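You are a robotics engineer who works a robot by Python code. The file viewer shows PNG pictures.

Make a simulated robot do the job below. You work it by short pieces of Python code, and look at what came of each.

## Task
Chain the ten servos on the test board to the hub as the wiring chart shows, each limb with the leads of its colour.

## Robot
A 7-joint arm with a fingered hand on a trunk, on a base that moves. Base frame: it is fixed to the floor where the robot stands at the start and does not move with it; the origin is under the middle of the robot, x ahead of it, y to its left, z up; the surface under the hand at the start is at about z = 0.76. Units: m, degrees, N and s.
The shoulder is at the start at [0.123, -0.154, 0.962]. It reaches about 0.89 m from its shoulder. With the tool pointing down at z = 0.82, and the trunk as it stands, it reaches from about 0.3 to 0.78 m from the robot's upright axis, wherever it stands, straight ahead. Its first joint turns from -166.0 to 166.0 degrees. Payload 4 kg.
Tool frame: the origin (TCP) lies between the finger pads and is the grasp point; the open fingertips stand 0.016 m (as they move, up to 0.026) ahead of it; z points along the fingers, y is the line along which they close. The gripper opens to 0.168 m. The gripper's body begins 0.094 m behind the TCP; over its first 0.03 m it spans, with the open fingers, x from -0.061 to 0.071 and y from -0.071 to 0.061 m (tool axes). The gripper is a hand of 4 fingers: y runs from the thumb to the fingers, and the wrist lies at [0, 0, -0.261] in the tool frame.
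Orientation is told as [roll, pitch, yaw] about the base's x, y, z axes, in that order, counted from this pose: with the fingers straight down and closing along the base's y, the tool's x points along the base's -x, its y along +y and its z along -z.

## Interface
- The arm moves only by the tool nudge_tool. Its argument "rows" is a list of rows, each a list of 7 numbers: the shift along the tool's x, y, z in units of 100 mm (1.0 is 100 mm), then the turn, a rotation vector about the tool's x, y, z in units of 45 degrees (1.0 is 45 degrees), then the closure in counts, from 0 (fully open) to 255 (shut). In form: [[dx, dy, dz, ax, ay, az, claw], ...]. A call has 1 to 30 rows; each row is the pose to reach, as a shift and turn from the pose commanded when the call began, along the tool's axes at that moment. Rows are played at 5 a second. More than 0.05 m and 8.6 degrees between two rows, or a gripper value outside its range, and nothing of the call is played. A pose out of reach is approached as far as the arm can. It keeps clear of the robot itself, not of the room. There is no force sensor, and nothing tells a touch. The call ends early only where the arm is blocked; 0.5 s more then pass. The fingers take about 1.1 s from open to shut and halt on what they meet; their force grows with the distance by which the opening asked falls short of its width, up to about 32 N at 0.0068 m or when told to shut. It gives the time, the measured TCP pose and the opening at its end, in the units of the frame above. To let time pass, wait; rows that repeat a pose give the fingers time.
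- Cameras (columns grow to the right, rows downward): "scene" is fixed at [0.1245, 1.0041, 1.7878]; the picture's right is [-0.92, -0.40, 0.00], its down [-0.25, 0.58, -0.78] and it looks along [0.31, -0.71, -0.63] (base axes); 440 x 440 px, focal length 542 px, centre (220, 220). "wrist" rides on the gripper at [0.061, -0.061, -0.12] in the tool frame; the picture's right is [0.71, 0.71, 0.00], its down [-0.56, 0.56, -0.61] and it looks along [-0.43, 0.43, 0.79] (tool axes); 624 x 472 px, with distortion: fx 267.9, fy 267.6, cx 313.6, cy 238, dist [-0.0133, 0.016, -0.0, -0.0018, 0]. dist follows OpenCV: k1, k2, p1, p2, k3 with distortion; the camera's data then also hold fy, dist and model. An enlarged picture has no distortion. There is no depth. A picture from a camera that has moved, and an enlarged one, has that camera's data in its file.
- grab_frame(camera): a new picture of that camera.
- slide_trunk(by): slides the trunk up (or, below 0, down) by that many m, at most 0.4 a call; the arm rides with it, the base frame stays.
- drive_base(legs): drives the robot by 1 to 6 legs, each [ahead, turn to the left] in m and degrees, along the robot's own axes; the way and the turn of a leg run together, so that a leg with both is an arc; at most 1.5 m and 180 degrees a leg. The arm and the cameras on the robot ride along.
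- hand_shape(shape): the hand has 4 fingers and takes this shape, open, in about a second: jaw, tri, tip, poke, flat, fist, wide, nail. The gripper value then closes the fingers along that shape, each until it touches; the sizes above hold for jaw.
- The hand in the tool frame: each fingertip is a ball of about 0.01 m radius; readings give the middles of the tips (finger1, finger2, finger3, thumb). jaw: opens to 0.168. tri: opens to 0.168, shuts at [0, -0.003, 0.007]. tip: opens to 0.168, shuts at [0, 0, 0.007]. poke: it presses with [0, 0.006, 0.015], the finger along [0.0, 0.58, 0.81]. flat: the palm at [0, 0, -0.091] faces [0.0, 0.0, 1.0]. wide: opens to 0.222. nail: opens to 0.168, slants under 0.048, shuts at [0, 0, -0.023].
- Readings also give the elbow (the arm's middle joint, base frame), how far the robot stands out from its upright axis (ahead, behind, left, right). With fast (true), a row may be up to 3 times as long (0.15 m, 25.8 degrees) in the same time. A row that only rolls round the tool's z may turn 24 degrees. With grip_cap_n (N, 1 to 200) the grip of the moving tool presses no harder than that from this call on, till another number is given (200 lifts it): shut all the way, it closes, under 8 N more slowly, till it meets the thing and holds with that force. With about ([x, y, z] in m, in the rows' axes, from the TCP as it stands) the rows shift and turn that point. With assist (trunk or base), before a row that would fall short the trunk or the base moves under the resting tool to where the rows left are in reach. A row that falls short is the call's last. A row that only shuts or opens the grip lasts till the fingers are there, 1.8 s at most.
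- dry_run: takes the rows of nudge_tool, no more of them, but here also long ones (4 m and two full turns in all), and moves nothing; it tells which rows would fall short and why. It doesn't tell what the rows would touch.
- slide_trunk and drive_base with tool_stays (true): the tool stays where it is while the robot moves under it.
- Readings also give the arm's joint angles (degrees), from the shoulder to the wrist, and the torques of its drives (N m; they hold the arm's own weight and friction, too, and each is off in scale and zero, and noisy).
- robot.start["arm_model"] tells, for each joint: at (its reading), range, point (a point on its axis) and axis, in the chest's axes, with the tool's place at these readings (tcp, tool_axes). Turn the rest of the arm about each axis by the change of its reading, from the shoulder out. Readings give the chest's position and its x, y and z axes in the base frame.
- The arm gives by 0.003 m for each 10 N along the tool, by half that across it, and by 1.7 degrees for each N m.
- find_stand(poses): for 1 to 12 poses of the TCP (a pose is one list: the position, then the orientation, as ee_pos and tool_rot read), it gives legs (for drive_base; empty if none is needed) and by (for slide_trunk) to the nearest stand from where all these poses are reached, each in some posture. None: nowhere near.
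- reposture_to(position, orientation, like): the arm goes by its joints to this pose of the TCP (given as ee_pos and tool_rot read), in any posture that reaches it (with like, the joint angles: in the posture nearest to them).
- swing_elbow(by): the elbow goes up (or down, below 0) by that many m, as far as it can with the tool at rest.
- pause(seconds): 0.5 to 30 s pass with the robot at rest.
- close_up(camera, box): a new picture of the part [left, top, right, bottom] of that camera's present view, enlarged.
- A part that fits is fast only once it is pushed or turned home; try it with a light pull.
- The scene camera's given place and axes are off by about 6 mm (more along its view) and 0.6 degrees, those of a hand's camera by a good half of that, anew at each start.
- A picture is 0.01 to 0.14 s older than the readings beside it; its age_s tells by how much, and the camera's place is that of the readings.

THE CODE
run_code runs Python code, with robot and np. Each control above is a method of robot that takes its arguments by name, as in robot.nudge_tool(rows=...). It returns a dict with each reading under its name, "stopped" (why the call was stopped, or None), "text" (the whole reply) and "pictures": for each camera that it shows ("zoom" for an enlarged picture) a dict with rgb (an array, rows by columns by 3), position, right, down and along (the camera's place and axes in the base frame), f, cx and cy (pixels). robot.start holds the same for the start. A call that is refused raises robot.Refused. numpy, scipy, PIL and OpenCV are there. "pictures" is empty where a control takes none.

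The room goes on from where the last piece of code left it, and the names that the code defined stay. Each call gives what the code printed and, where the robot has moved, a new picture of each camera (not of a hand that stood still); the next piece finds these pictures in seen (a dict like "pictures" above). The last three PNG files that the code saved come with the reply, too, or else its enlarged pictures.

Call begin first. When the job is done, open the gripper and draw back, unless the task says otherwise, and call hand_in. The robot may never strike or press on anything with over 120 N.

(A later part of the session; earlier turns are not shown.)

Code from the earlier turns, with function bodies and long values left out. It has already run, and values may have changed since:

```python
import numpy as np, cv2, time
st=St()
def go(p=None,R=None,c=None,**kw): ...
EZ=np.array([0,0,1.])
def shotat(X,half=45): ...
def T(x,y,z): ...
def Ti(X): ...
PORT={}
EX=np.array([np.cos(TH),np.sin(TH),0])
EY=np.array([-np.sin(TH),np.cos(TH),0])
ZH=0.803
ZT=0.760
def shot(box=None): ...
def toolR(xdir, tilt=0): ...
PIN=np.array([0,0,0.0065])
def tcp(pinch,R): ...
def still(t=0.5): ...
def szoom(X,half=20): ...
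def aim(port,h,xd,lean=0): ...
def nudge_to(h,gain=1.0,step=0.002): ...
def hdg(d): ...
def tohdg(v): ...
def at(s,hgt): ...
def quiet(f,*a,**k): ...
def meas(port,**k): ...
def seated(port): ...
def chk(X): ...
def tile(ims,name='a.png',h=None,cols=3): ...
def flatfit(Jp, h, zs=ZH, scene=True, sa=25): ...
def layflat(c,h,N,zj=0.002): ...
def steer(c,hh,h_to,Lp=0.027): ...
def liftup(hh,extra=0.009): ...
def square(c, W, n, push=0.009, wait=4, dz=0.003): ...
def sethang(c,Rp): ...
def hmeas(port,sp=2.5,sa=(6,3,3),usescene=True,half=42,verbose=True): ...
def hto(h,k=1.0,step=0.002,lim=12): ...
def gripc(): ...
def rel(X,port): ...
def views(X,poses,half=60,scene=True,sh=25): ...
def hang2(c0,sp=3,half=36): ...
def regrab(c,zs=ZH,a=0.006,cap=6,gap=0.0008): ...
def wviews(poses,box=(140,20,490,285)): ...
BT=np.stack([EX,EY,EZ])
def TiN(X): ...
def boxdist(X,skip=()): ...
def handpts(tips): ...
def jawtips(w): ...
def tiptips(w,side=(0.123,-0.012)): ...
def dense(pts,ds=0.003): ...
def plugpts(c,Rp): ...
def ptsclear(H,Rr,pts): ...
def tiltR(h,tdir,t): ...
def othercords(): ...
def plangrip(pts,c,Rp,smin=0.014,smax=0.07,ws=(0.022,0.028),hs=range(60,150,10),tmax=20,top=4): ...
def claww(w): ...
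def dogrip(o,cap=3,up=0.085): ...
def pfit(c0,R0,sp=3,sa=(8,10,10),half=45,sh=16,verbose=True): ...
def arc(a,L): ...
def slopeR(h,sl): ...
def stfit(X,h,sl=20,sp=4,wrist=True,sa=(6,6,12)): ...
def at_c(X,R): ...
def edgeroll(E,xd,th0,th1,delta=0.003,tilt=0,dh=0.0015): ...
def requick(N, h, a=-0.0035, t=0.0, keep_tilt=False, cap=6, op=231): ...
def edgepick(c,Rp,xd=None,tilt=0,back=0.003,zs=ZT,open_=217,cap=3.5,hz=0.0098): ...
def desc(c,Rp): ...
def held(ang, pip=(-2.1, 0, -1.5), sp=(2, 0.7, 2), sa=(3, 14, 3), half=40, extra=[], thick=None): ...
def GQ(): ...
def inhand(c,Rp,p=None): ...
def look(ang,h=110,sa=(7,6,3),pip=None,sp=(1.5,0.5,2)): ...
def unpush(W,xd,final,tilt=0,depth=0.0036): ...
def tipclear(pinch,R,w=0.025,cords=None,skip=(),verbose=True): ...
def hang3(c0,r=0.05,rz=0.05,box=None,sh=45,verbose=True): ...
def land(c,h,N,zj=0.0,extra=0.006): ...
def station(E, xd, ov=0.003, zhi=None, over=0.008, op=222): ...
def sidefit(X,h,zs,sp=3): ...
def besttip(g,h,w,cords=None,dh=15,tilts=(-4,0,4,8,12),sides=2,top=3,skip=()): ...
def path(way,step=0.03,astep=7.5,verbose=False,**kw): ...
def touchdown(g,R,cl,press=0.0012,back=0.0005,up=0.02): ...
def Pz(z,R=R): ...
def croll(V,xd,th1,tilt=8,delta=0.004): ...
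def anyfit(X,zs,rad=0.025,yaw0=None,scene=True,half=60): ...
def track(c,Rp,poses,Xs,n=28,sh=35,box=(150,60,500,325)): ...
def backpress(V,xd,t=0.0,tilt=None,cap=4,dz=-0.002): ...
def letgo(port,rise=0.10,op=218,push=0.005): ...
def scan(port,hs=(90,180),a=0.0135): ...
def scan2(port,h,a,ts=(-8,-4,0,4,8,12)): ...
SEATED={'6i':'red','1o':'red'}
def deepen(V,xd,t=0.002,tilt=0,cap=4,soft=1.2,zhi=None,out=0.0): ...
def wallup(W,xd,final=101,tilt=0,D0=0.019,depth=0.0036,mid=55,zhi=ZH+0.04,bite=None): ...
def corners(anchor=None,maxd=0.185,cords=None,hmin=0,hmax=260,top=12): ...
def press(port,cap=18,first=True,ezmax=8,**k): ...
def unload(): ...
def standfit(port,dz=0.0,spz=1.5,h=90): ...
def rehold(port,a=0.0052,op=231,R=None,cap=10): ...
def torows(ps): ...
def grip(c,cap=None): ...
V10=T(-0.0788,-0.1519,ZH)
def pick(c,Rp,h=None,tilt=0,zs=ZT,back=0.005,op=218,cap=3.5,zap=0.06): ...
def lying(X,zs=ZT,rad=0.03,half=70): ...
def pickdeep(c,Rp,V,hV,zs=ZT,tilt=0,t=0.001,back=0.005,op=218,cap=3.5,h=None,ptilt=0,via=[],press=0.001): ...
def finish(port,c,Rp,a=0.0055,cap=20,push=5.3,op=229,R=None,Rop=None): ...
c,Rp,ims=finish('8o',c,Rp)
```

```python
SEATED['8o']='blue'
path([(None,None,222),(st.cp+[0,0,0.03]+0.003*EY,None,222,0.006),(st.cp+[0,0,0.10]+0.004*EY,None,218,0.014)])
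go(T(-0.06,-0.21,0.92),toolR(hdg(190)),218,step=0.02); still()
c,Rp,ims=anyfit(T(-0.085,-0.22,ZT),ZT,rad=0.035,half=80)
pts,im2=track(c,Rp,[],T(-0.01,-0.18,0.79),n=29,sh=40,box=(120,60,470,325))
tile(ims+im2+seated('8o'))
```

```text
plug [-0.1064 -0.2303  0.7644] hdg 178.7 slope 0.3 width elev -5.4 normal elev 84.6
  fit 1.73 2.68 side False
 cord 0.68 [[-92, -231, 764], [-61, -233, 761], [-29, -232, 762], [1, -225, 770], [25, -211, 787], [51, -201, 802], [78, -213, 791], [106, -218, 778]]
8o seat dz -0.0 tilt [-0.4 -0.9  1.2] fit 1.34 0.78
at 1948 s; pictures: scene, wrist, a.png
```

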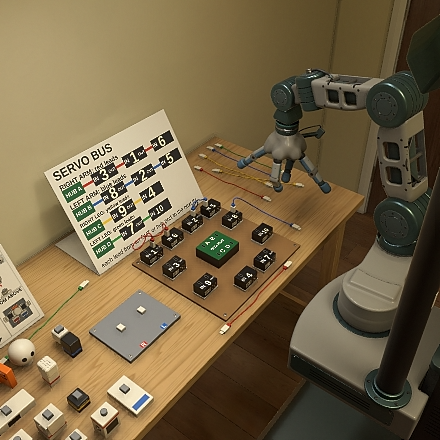

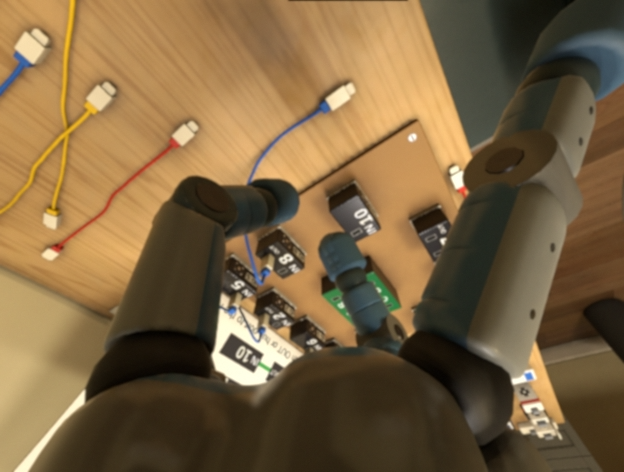

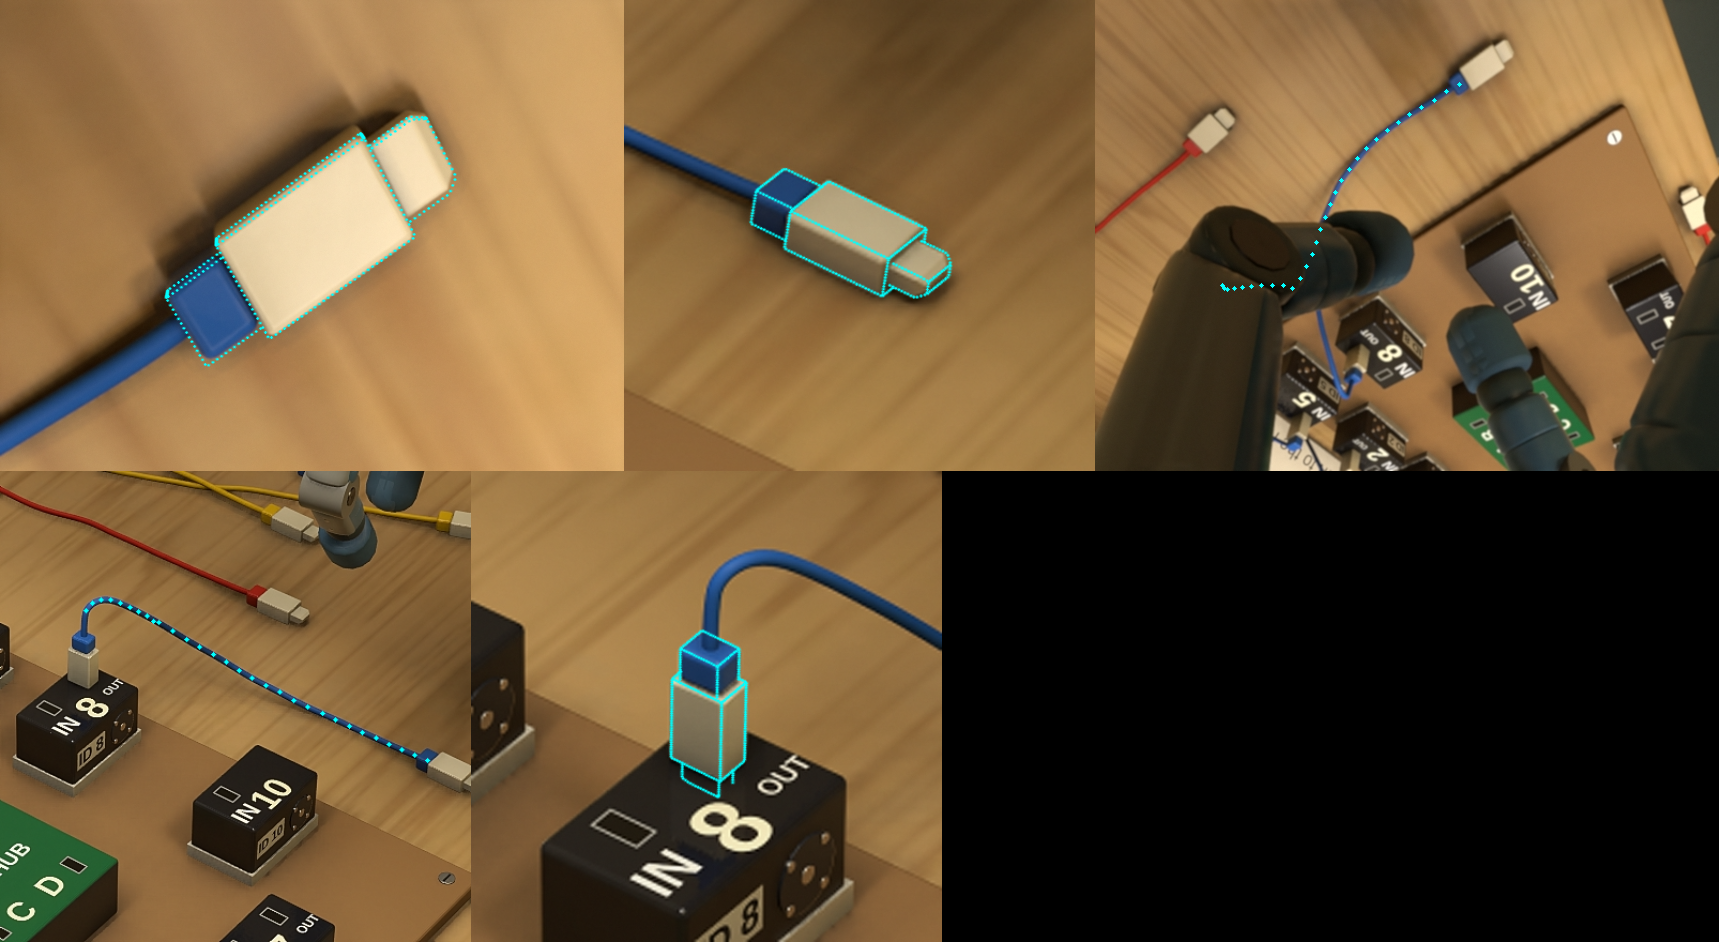

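```python
c,Rp,i0=lying(c,ZT,0.006,30)
ims=pickdeep(c,Rp,V10,225,tilt=2); tile(ims+[szoom(T(-0.01,-0.16,0.81),36)['rgb']],cols=4)
```

```text
plug at [-0.1064 -0.2303  0.764 ] heading in table frame 178.7 fit 0.83 2.13 0.98
pick err [0.3 0.9 1. ] [0.5 0.1 1.5] w 0.01 [[14.7, 6.0], [-13.4, 5.7]]
 deepen err [-1.3  0.2 -0.3] 0.0104 0.0088
fit 1.6 0.72 {'pip': array([-4.3, -0.1, -1.3]), 'ang': 1.6, 'skew': array([0.8, 0.1]), 'down': 3.5} w 0.0069
at 1965 s; pictures: scene, wrist, a.png
```

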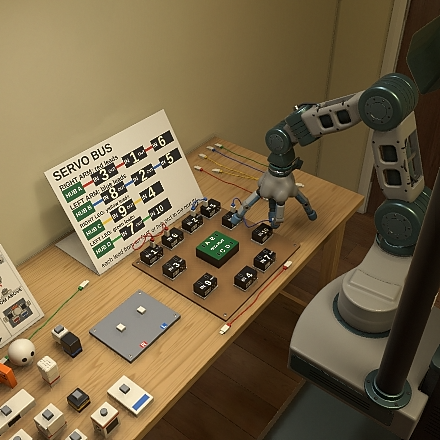

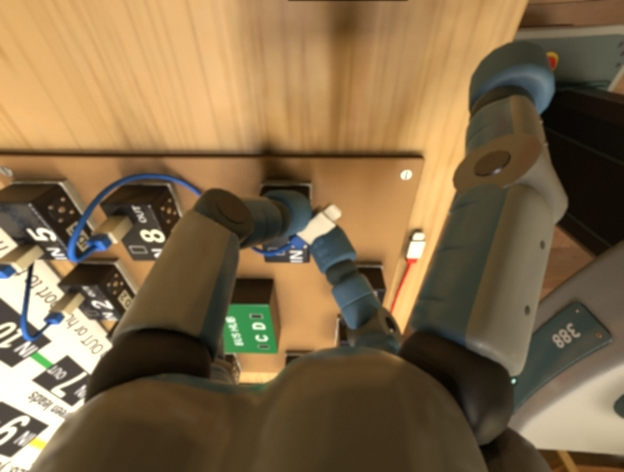

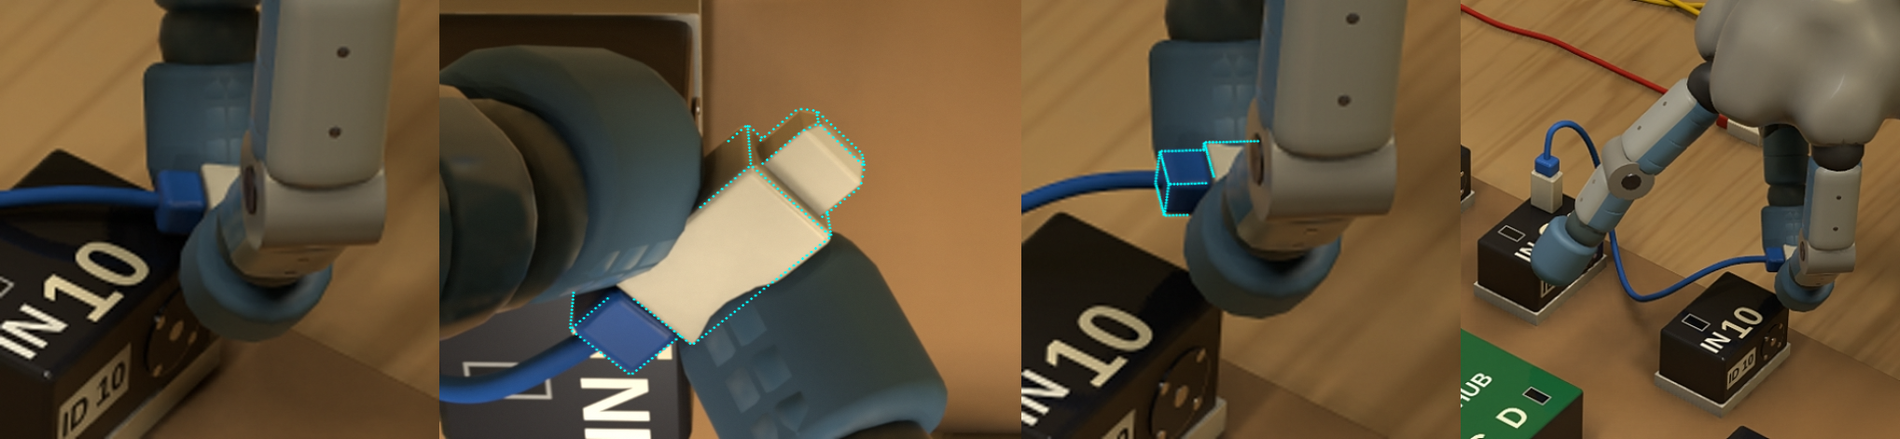

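```python
def wallclear(W,h,tilt=3,D0=0.0175,pp=(-5,0,-1),verbose=True):
    R=toolR(hdg(h),tilt); xd=hdg(h); pp=np.array(pp)/1000; prof=np.array([(0.017,0.0011),(0.0155,0.0023)])-[pp[0],pp[2]]; res=[]
    for th,D,b in ((tilt,D0,0.004),(tilt,D0*0.75,-0.0018),(30,0.009,-0.001),(55,0.0036,-0.001),(100,0.0036,0)):
        t=np.radians(th); hz=prof[:,0]*np.cos(t)+prof[:,1]*np.sin(t); vz=prof[1,0]*np.sin(t)-prof[1,1]*np.cos(t); g=W-(hz.max()+b)*xd+(vz-D)*EZ
        for side in ((0.116,-0.005),(0.107,0.0)):
            P,Rr,F=handpts(tiptips(0.007,side)); H=tcp(g,R)+P@R.T; bb=boxdist(H)-Rr; res.append([bb[F==k].min() for k in range(4)])
    res=np.round(np.min(res,0)*1000,1)
    if verbose: print(' wall',np.round(Ti(W)[:2],4),h,tilt,res)
    return res
for y in (-0.109,-0.12): wallclear(T(-0.0444,y,ZH),180)
for y in (-0.045,-0.052,-0.058,-0.062):
    for h in (180,175): wallclear(T(-0.1093,y,ZH),h)
```

```text
wall [-0.0444 -0.109 ] 180 3 [ 4.   3.1 -0.4  3.1]
 wall [-0.0444 -0.12  ] 180 3 [ 4.   3.1 -0.4  3.1]
 wall [-0.1093 -0.045 ] 180 3 [ 14.    3.1 -11.1   0.1]
 wall [-0.1093 -0.045 ] 175 3 [14.   3.1  0.3  1.4]
 wall [-0.1093 -0.052 ] 180 3 [14.   3.1 -4.2 -3.7]
 wall [-0.1093 -0.052 ] 175 3 [14.   3.1  7.3 -0.8]
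 wall [-0.1093 -0.058 ] 180 3 [14.   3.1  1.8 -5.7]
 wall [-0.1093 -0.058 ] 175 3 [14.   3.1 13.2 -2.6]
 wall [-0.1093 -0.062 ] 180 3 [14.   3.1  5.8 -6. ]
 wall [-0.1093 -0.062 ] 175 3 [14.   3.1 13.3 -3.1]
at 1965 s; pictures: none, as the robot has not moved
```

```python
path([(T(-0.06,-0.12,0.845),toolR(hdg(200),3),255,0.008),(T(-0.022,-0.11,0.84),toolR(hdg(180),3),255,0.008)],astep=6); still()
a=szoom(T(0.0,-0.14,0.81),30); b=shot([120,60,470,325]); ims=look(2,None); tile([a['rgb'],b['rgb']]+ims,cols=4)
```

```text
fit 1.38 0.76 {'pip': array([-4.1, -0.1, -1. ]), 'ang': 3.2, 'skew': array([1.2, 0.7]), 'down': 6.5} w 0.0069
at 1968 s; pictures: scene, wrist, a.png
```

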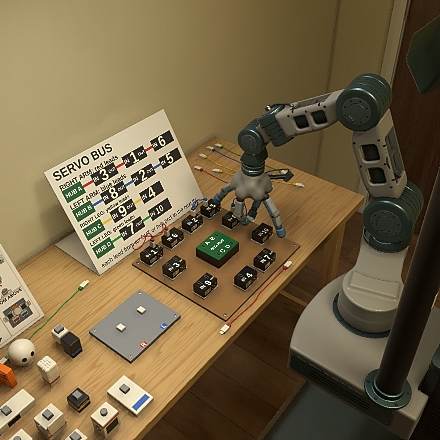

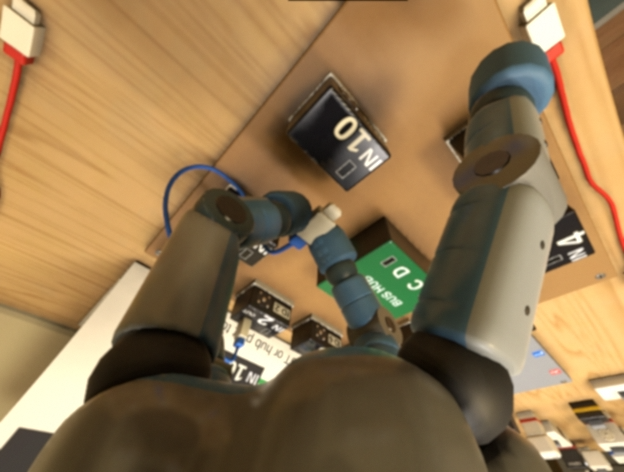

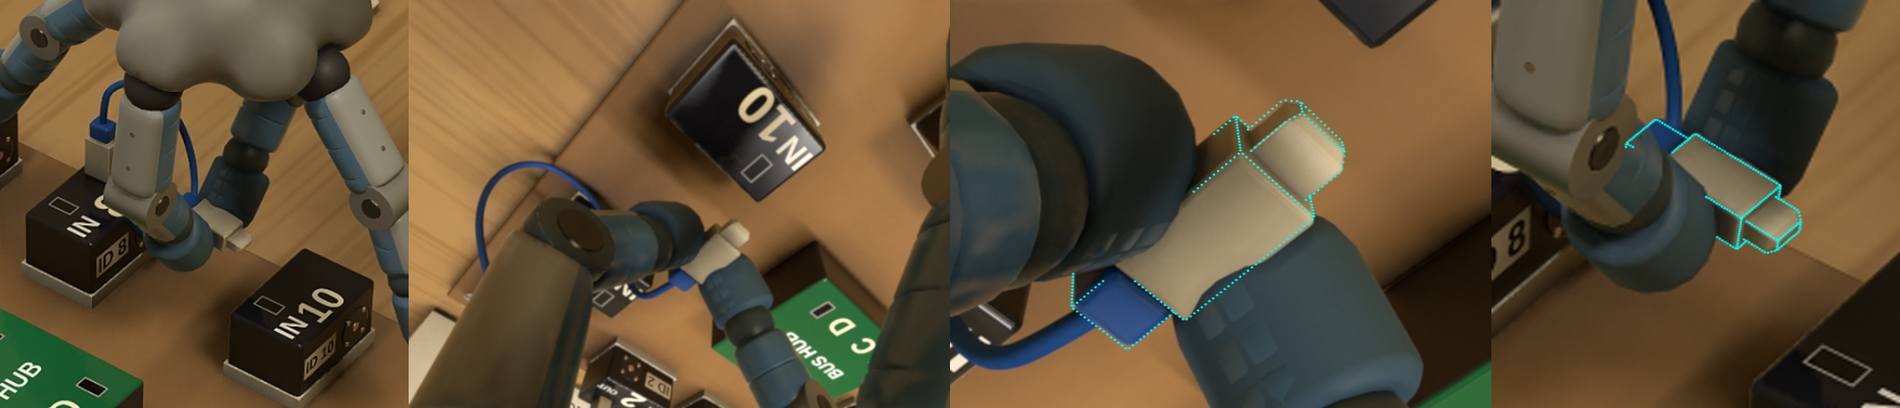

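```python
a=wallup(T(-0.0444,-0.11,ZH),hdg(180),final=96,tilt=3,D0=0.017,zhi=0.834)
go(T(-0.025,-0.09,0.87),toolR(hdg(165)),step=0.008)
ims=look(90,158,sa=(7,12,3),sp=(2,0.5,2)); tile(ims+[szoom(T(0.02,-0.12,0.83),36)['rgb']])
```

```text
wall err [-1.3  0.9 -2.2] 0.0065
fit 1.13 0.68 {'pip': array([-2.1, -1.1,  1.8]), 'ang': 96.3, 'skew': array([-2.3, -1.1]), 'down': 83.3} w 0.0065
at 1980 s; pictures: scene, wrist, a.png
```

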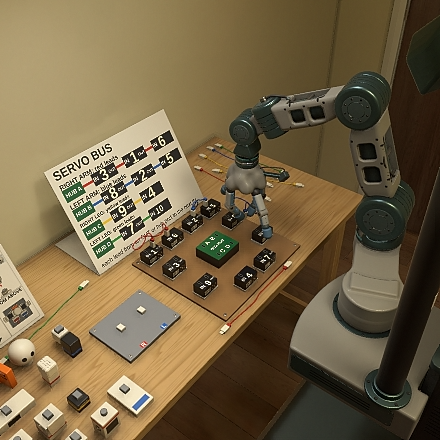

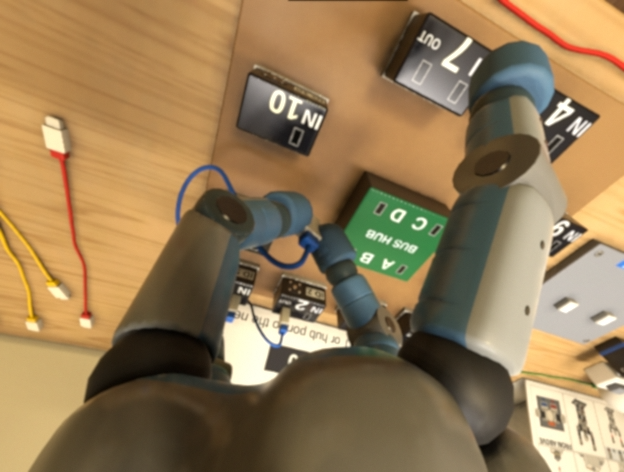

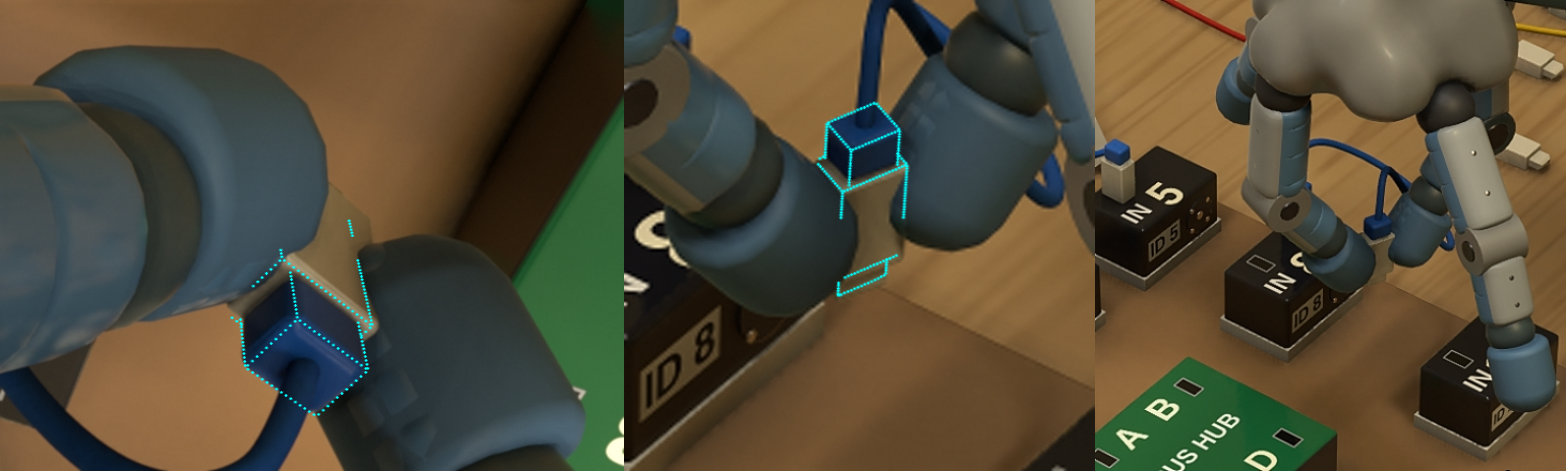

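```python
grip(255,cap=4.5)
way=[(T(-0.01,-0.13,0.925),toolR(hdg(140)),255,0.009),(T(0.03,-0.185,0.95),toolR(hdg(105)),255,0.009),(T(0.09,-0.17,0.955),toolR(hdg(92)),255,0.009),(T(0.135,-0.115,0.955),None,255,0.009),(T(0.145,-0.065,0.94),None,255,0.009),(T(0.135,-0.033,0.895),None,255,0.008)]
path(way,astep=5); still(); print(st.w,np.round(st.tips*1000,1).tolist())
ims=look(93,None,sa=(7,6,3),sp=(2,0.5,2)); tile(ims+[szoom(T(0.09,-0.09,0.84),36)['rgb'],shot([120,60,470,325])['rgb']],cols=4)
```

```text
0.0062 [[104.8, -0.4, 0.4], [-0.3, 12.2, 5.7], [-105.2, 0.7, 1.0], [-0.2, -10.9, 6.2]]
fit 1.32 0.63 {'pip': array([-2.6,  0.2,  1.6]), 'ang': 94.2, 'skew': array([0.5, 0.7]), 'down': 85.8} w 0.0062
at 1992 s; pictures: scene, wrist, a.png
```

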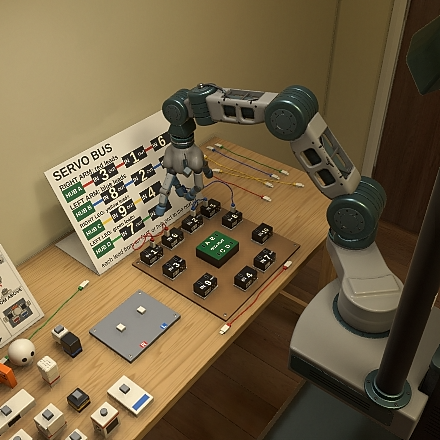

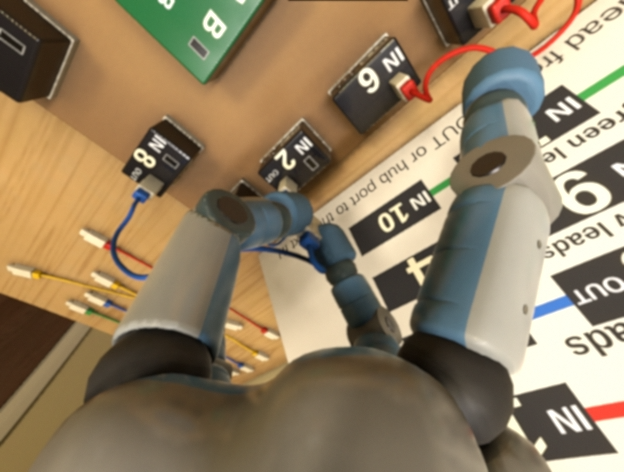

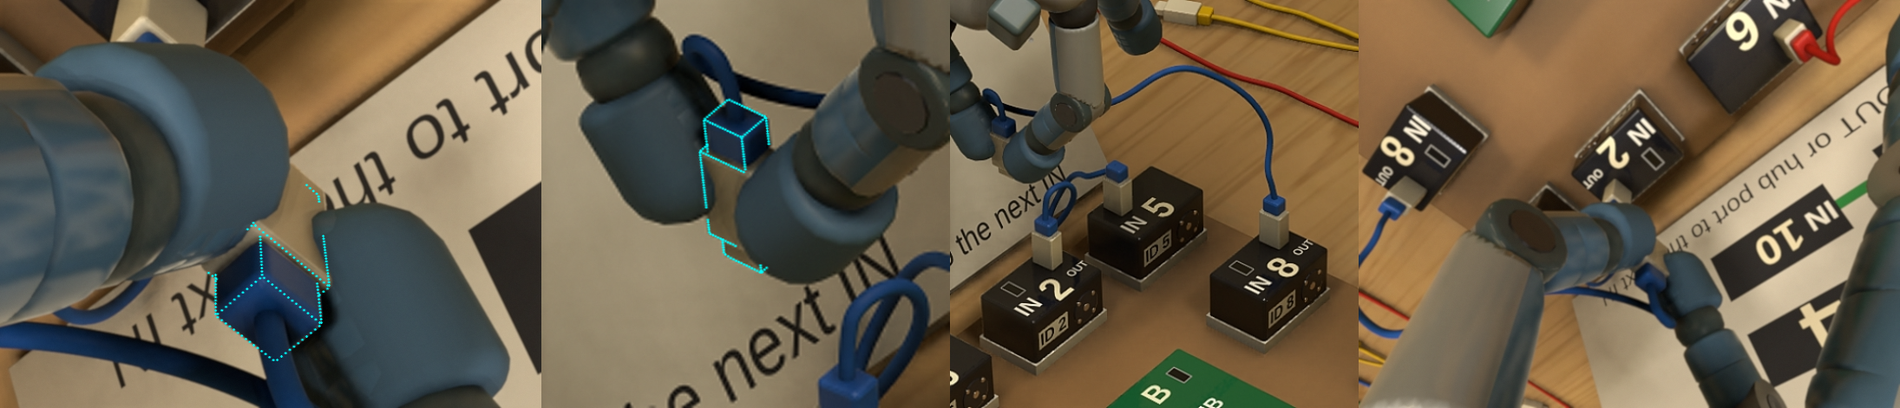

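```python
pp,R=aim('2i',0.016,hdg(92)); tipclear(pp+R@PIN-[0,0,0.019],R,0.007)
path([(pp+[0,0,0.02],R,255,0.008),(pp,R,255,0.005)],astep=3); still()
ims=meas('2i'); tile(ims+[szoom(T(0.11,-0.07,0.83),32)['rgb']])
```

```text
clear f1,f2,f3,th [[11.4, 6.7, 15.9, 6.5], [13.4, 6.7, 7.9, 6.5], [-0.1, 6.7, -2.8, 6.5]]
  tip [ 0.4  0.6 15.6] lean [0.6 0.1] yaw 2.5 pip [-3.1  0.7  1.7] ang 94.1 cc 0.68 err [-0.5  1.  -0.2]
at 1994 s; pictures: scene, wrist, a.png
```

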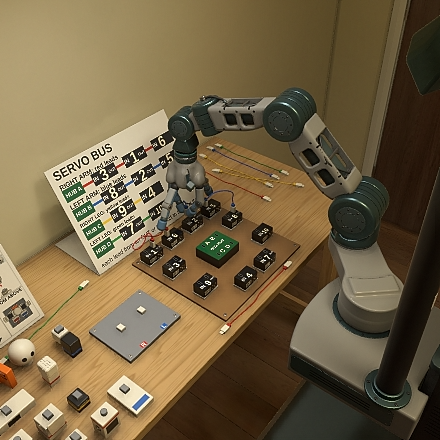

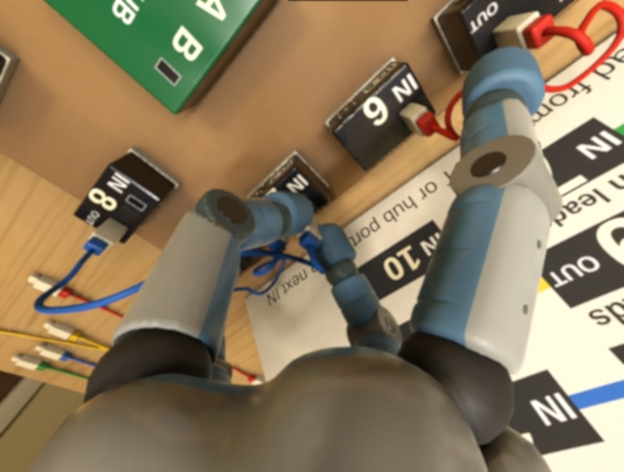

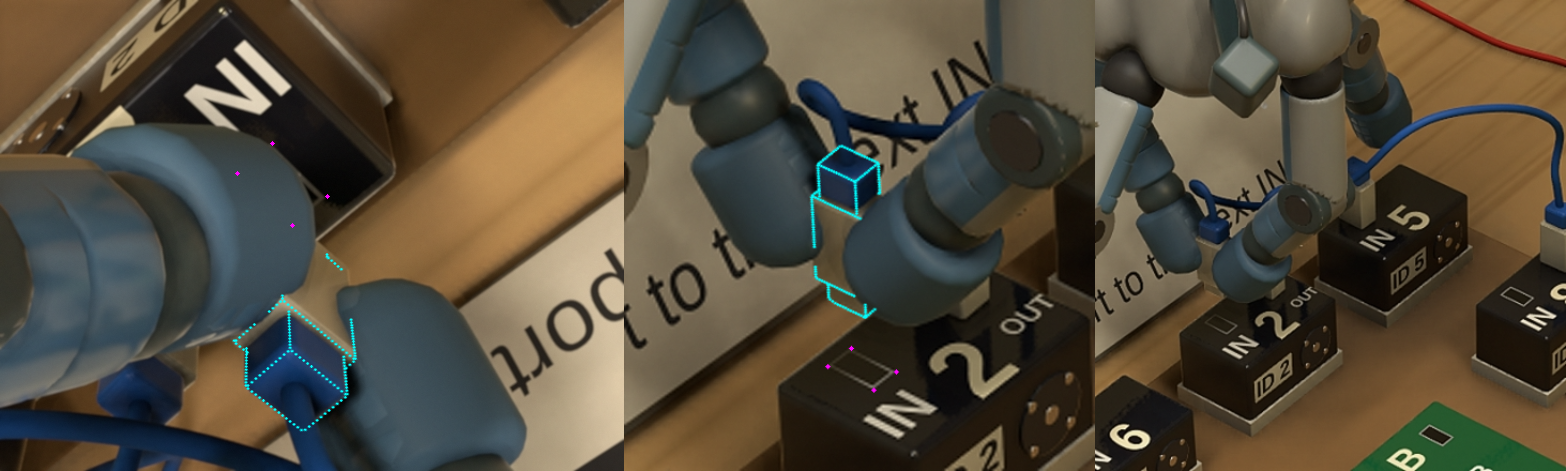

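```python
def mouth(port):
    quiet(nudge_to,4.0); meas(port); quiet(nudge_to,1.2,0.8); ims=meas(port)
    for i in range(2):
        if np.hypot(*st.e[:2])>0.65: quiet(nudge_to,1.0,0.7); ims=meas(port)
    return ims
def feed(port,ezmax=2.6,n=6):
    z0=st.p[2]; t0=st.e[2]; dv=-0.5*(st.e[0]*EX+st.e[1]*EY)/1000; go(st.cp+dv); log=[]
    for i in range(n):
        go(st.cp-[0,0,0.0015]); still(); e=BT@(st.p-st.cp)*1000; tz=t0+(st.p[2]-z0)*1000; log.append((round(float(tz),1),round(float(e[2]),1)))
        if e[2]>ezmax or ((st.p+st.R@PIN)[2]-ZH)<0.0118: break
    print('  feed',log,'w',st.w); return meas(port)
ims=mouth('2i'); ims+=feed('2i'); tile(ims+[szoom(PORT['6i']+[0,0,0.02],16)['rgb'],szoom(PORT['5i']+[0,0,0.02],16)['rgb']])
```

```text
tip [0.4 0.  3.7] lean [ 1.  -0.3] yaw 2.5 pip [-3.   0.8  1.8] ang 94.6 cc 0.69 err [ 0.3  0.5 -0.4]
  tip [-0.2 -0.7  0.9] lean [ 1.2 -0.7] yaw 3.7 pip [-3.2  0.9  1.9] ang 94.9 cc 0.71 err [-0.   0.3 -1. ]
  tip [-0.1 -0.8  0.9] lean [ 1.2 -0.8] yaw 4.5 pip [-3.3  0.9  2. ] ang 95.0 cc 0.7 err [-0.3 -0.2 -1. ]
  tip [0.3 0.4 0.4] lean [ 1.6 -0.8] yaw 4.7 pip [-3.   0.8  1.9] ang 95.1 cc 0.64 err [-1.4  0.8 -1.5]
  feed [(-1.1, -1.5), (-1.6, -0.5), (-1.9, 0.7), (-2.8, 1.3), (-4.3, 1.3), (-6.5, 0.6)] w 0.0063
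  tip [-0.  -1.2 -2.7] lean [ 2. -5.] yaw 5.0 pip [0.6 1.6 2.3] ang 99.2 cc 0.63 err [-1.   1.5  0.6]
at 2008 s; pictures: scene, wrist, a.png
```

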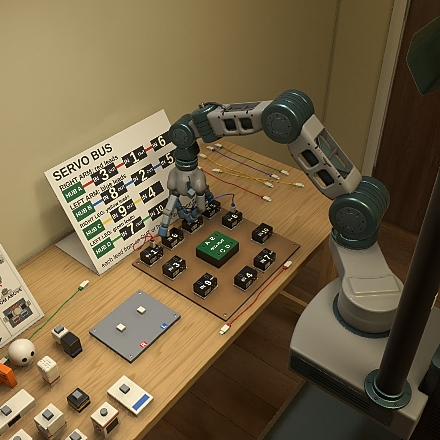

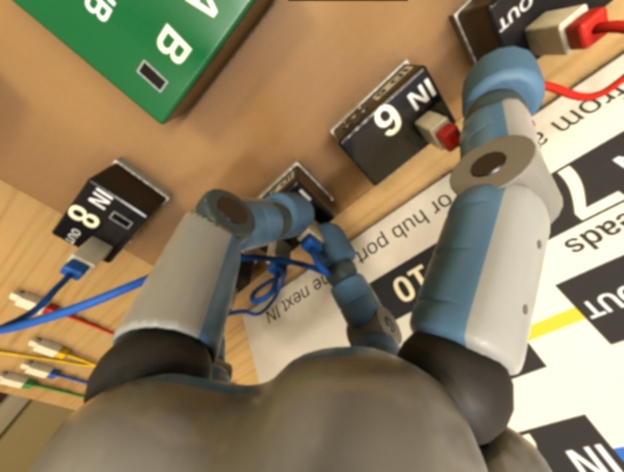

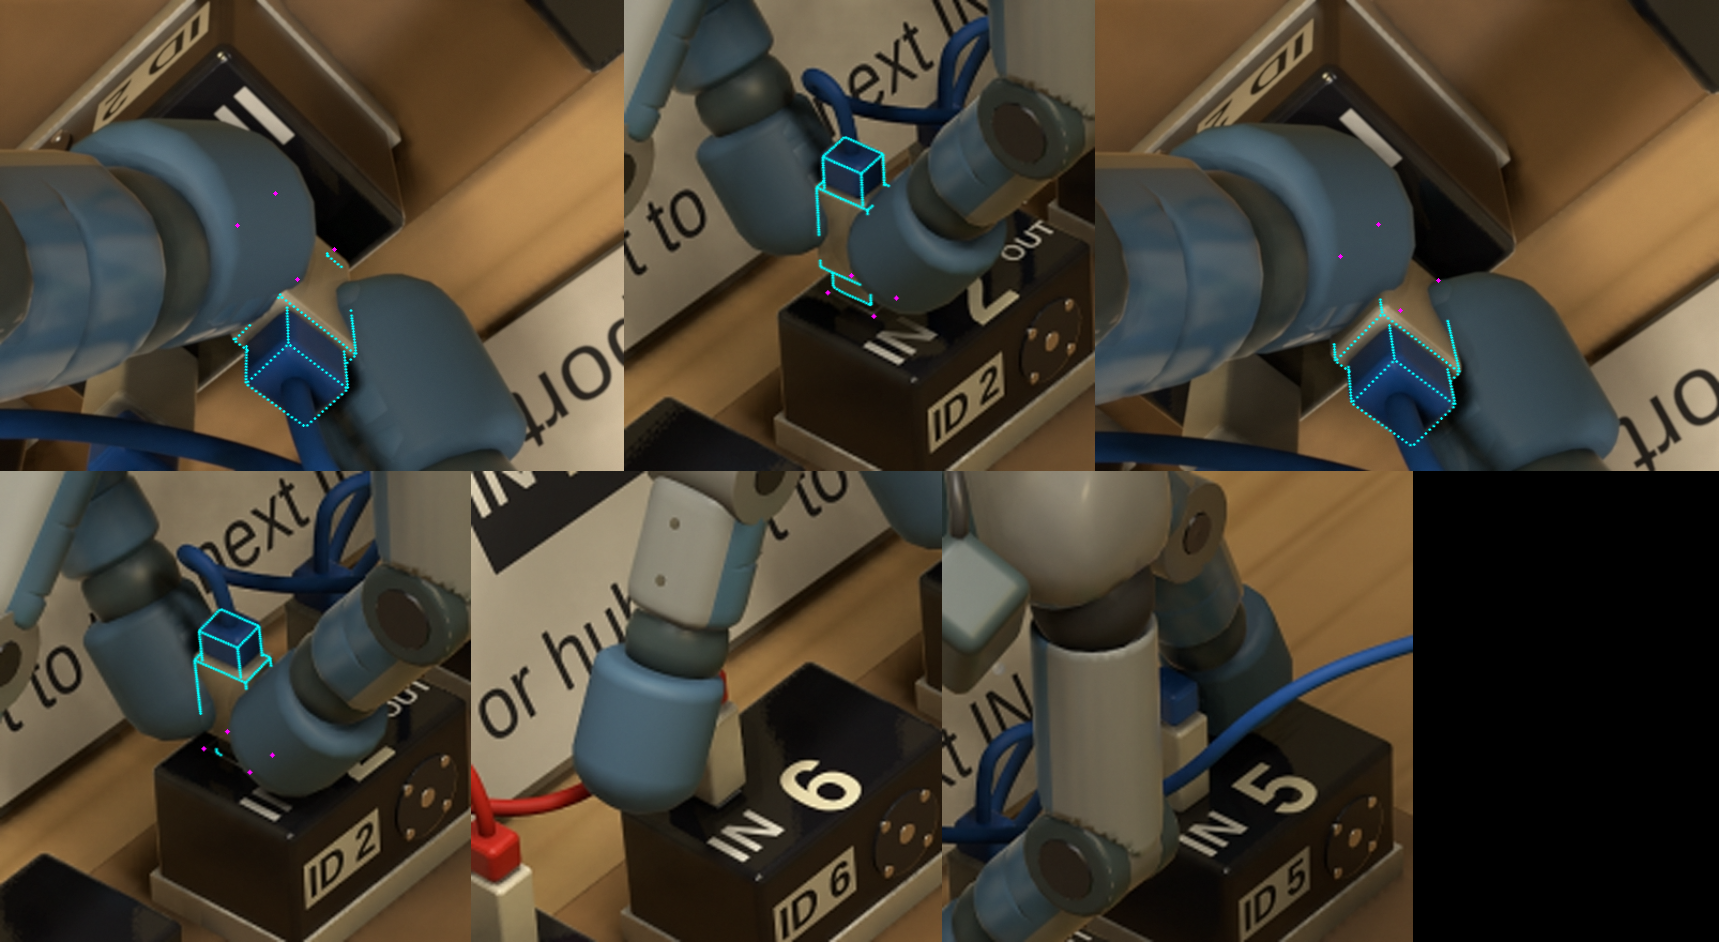

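```python
for h in (90,94,97,100,103):
    for a in (0.0135,0.0165):
        print(h,a,' | '.join('%d: '%t+','.join('%.1f'%v for v in tipclear(PORT['2i']+[0,0,a],toolR(hdg(h),t),0.009,None,(),False)[2,[0,2]]) for t in (-2,0,2)))
print(tohdg(st.R[:,0]))
```

```text
90 0.0135 -2: -2.7,-1.3 | 0: -2.4,-1.5 | 2: -2.1,-1.9
90 0.0165 -2: -2.4,-1.3 | 0: -2.4,-1.5 | 2: -2.1,-1.7
94 0.0135 -2: -2.9,-1.5 | 0: -2.6,-1.7 | 2: -2.3,-2.1
94 0.0165 -2: -2.6,-1.5 | 0: -2.6,-1.7 | 2: -2.3,-1.9
97 0.0135 -2: -1.6,-0.3 | 0: -1.3,-0.6 | 2: -1.0,-0.9
97 0.0165 -2: -1.3,-0.3 | 0: -1.3,-0.6 | 2: -1.0,-0.7
100 0.0135 -2: 1.5,2.5 | 0: 1.8,2.3 | 2: 1.4,2.0
100 0.0165 -2: 1.7,2.5 | 0: 1.8,2.3 | 2: 2.0,2.2
103 0.0135 -2: 5.5,6.2 | 0: 4.8,6.0 | 2: 1.4,5.8
103 0.0165 -2: 5.6,6.2 | 0: 5.7,6.0 | 2: 4.4,5.9
92.80975192671183
at 2008 s; pictures: none, as the robot has not moved
```

```python
def standoff(port,R=None,dz=0.0043,a=0.0055,op=229):
    h=90 if (st.R[:,0]@EY)>0 else 270
    unload(); R=st.cR if R is None else R; g=st.cp+st.cR@PIN; g2=np.r_[g[:2],PORT[port][2]+0.010+dz+a]
    path([(None,None,238),(None,None,op),(None,None,op),(tcp(g2,R),R,op,0.003)],astep=3); still()
    return standfit(port,dz,1.8,h=h)
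R=toolR(hdg(101),0); c,Rp,ims=standoff('2i',R); print(inhand(c,Rp)); tile(ims+[szoom(T(0.13,-0.06,0.83),26)['rgb']])
```

```text
stand tip [-0.6 -0.3 -1.5] rot [-5.   5.2  2.7] fit 1.23 0.72
{'pip': array([-4.2,  3.1,  1.1]), 'ang': 94.9, 'skew': array([-3.6,  5.5]), 'down': 84.2}
at 2011 s; pictures: scene, wrist, a.png
```

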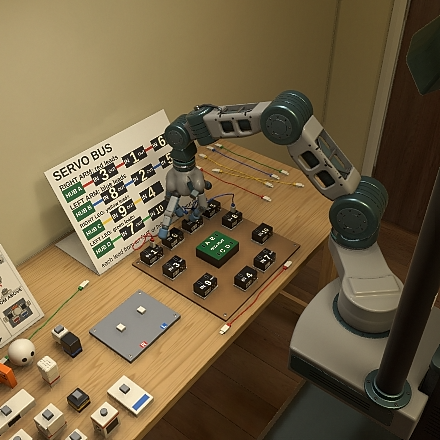

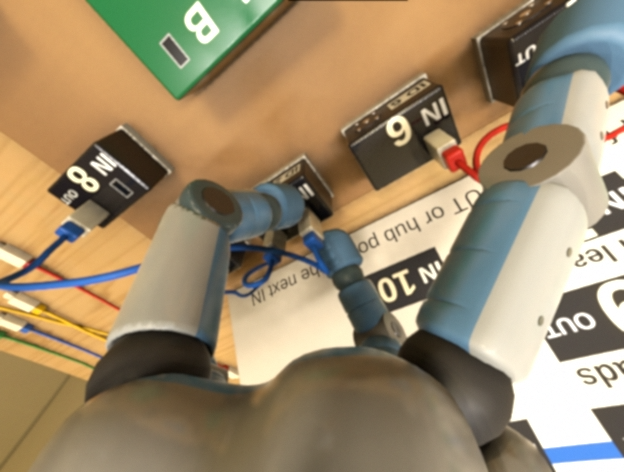

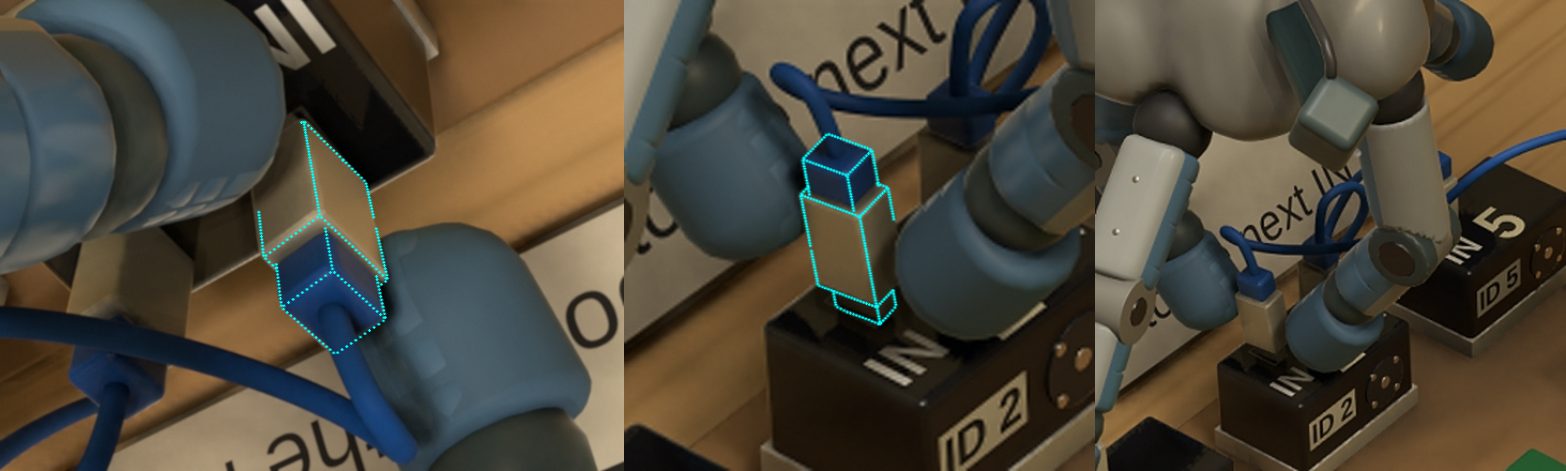

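```python
c,Rp,ims=finish('2i',c,Rp,a=0.0058,R=toolR(hdg(101),0)); tile(ims+[szoom(T(0.13,-0.06,0.83),26)['rgb']])
```

```text
w 0.0122 push [(0.6, 18.3), (1.9, 18.0), (2.9, 17.4), (4.3, 17.2), (5.6, 16.9), (6.9, 16.6), (8.2, 16.3)]
  stand tip [ 0.2 -0.2 -2.7] rot [-5.9  1.   1.3] fit 1.38 0.69
at 2025 s; pictures: scene, wrist, a.png
```

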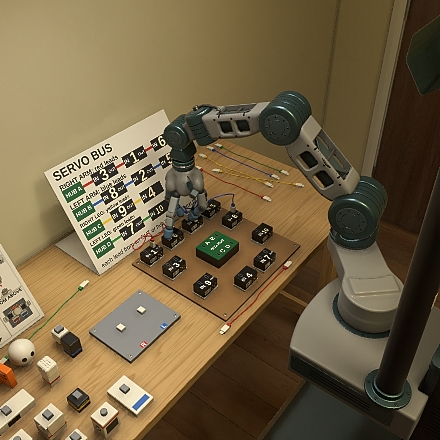

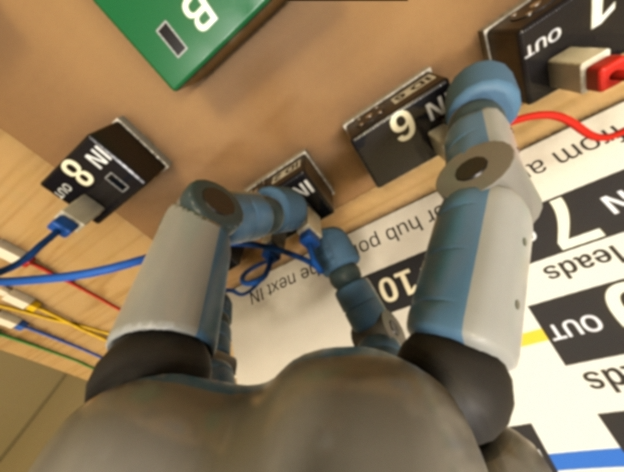

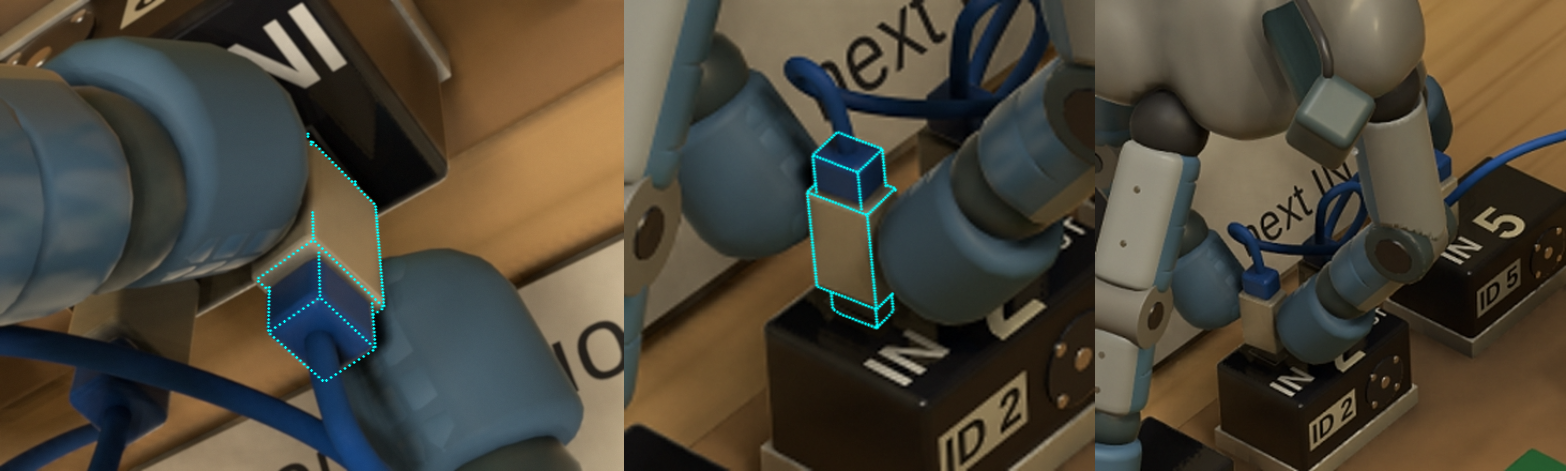

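```python
print(st.w,np.round(st.tips*1000,1).tolist(),st.claw); still(1.0); print(st.w,np.round(st.tips*1000,1).tolist(),np.round(BT@(st.p-st.cp)*1000,1),tohdg(st.R[:,0]))
tile([szoom(PORT['6i']+[0,0,0.02],16)['rgb'],szoom(PORT['5i']+[0,0,0.02],16)['rgb'],shotat(PORT['6i']+[0,0,0.02],60)['rgb']])
```

```text
0.018 [[98.6, -0.6, 5.3], [-0.2, 15.1, 5.6], [-97.3, 0.1, 4.7], [-0.7, -16.8, 4.6]] 229.0
0.0165 [[98.6, -0.6, 5.3], [0.1, 14.9, 4.6], [-97.3, 0.1, 4.7], [0.4, -14.1, 5.1]] [-0.8  1.2 -1. ] 101.20975192671182
at 2026 s; pictures: scene, wrist, a.png
```

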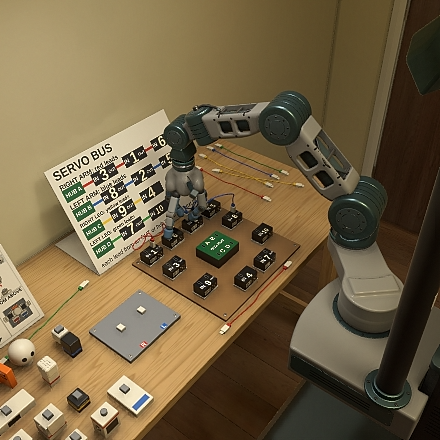

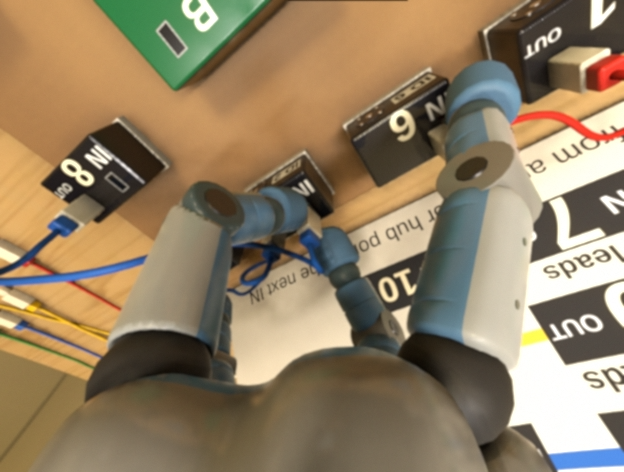

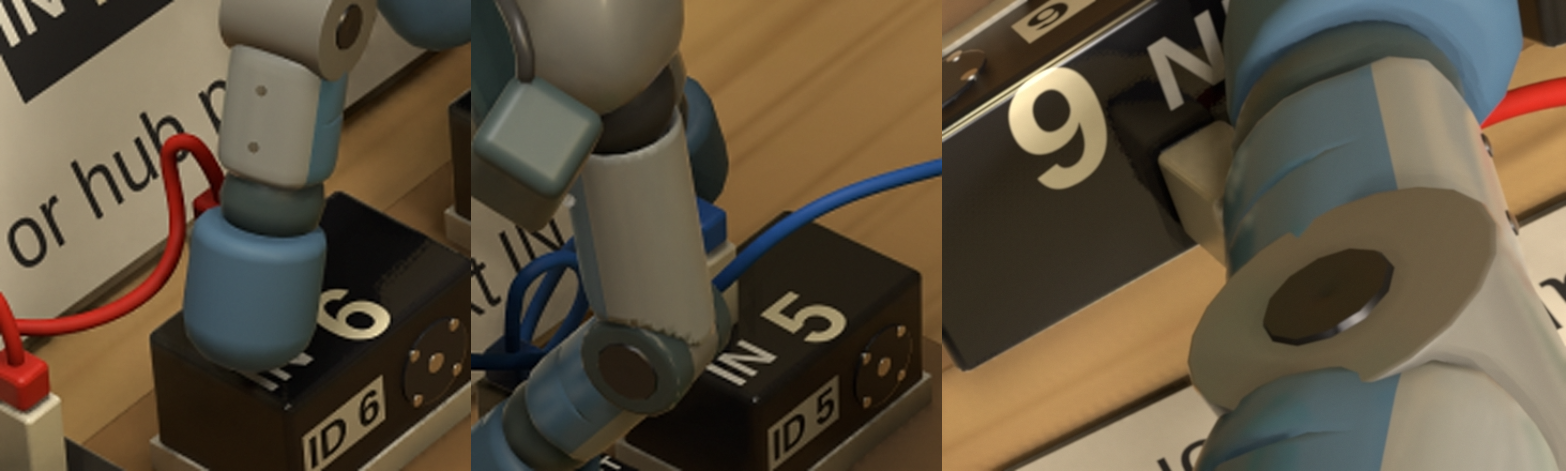

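```python
grip(220,cap=10); still(); go(None,toolR(hdg(105),0),astep=2); still()
c,Rp,ims=standfit('2i',0.0043,1.5); err=st.p-st.cp
go(tcp(c-0.0058*Rp[:,0],st.cR)-0.7*err,step=0.002); still(); grip(255,cap=12); still(0.6); sethang(c,Rp); print(st.w,inhand(c,Rp))
go(st.cp-[0,0,0.001],toolR(hdg(99.5),0),astep=1.5); still()
c,Rp,i2=standfit('2i',0.0043,1.0); tile(ims+i2,cols=4)
```

```text
stand tip [-0.2 -0.1 -2.3] rot [-8.3  0.4  2.1] fit 1.24 0.74
0.0117 {'pip': array([-5.9,  1.4, -1. ]), 'ang': 90.0, 'skew': array([-2.1,  6.5]), 'down': 87.9}
  stand tip [-0.1 -0.2 -2.4] rot [-3.3  0.2  1.8] fit 1.27 0.68
at 2034 s; pictures: scene, wrist, a.png
```

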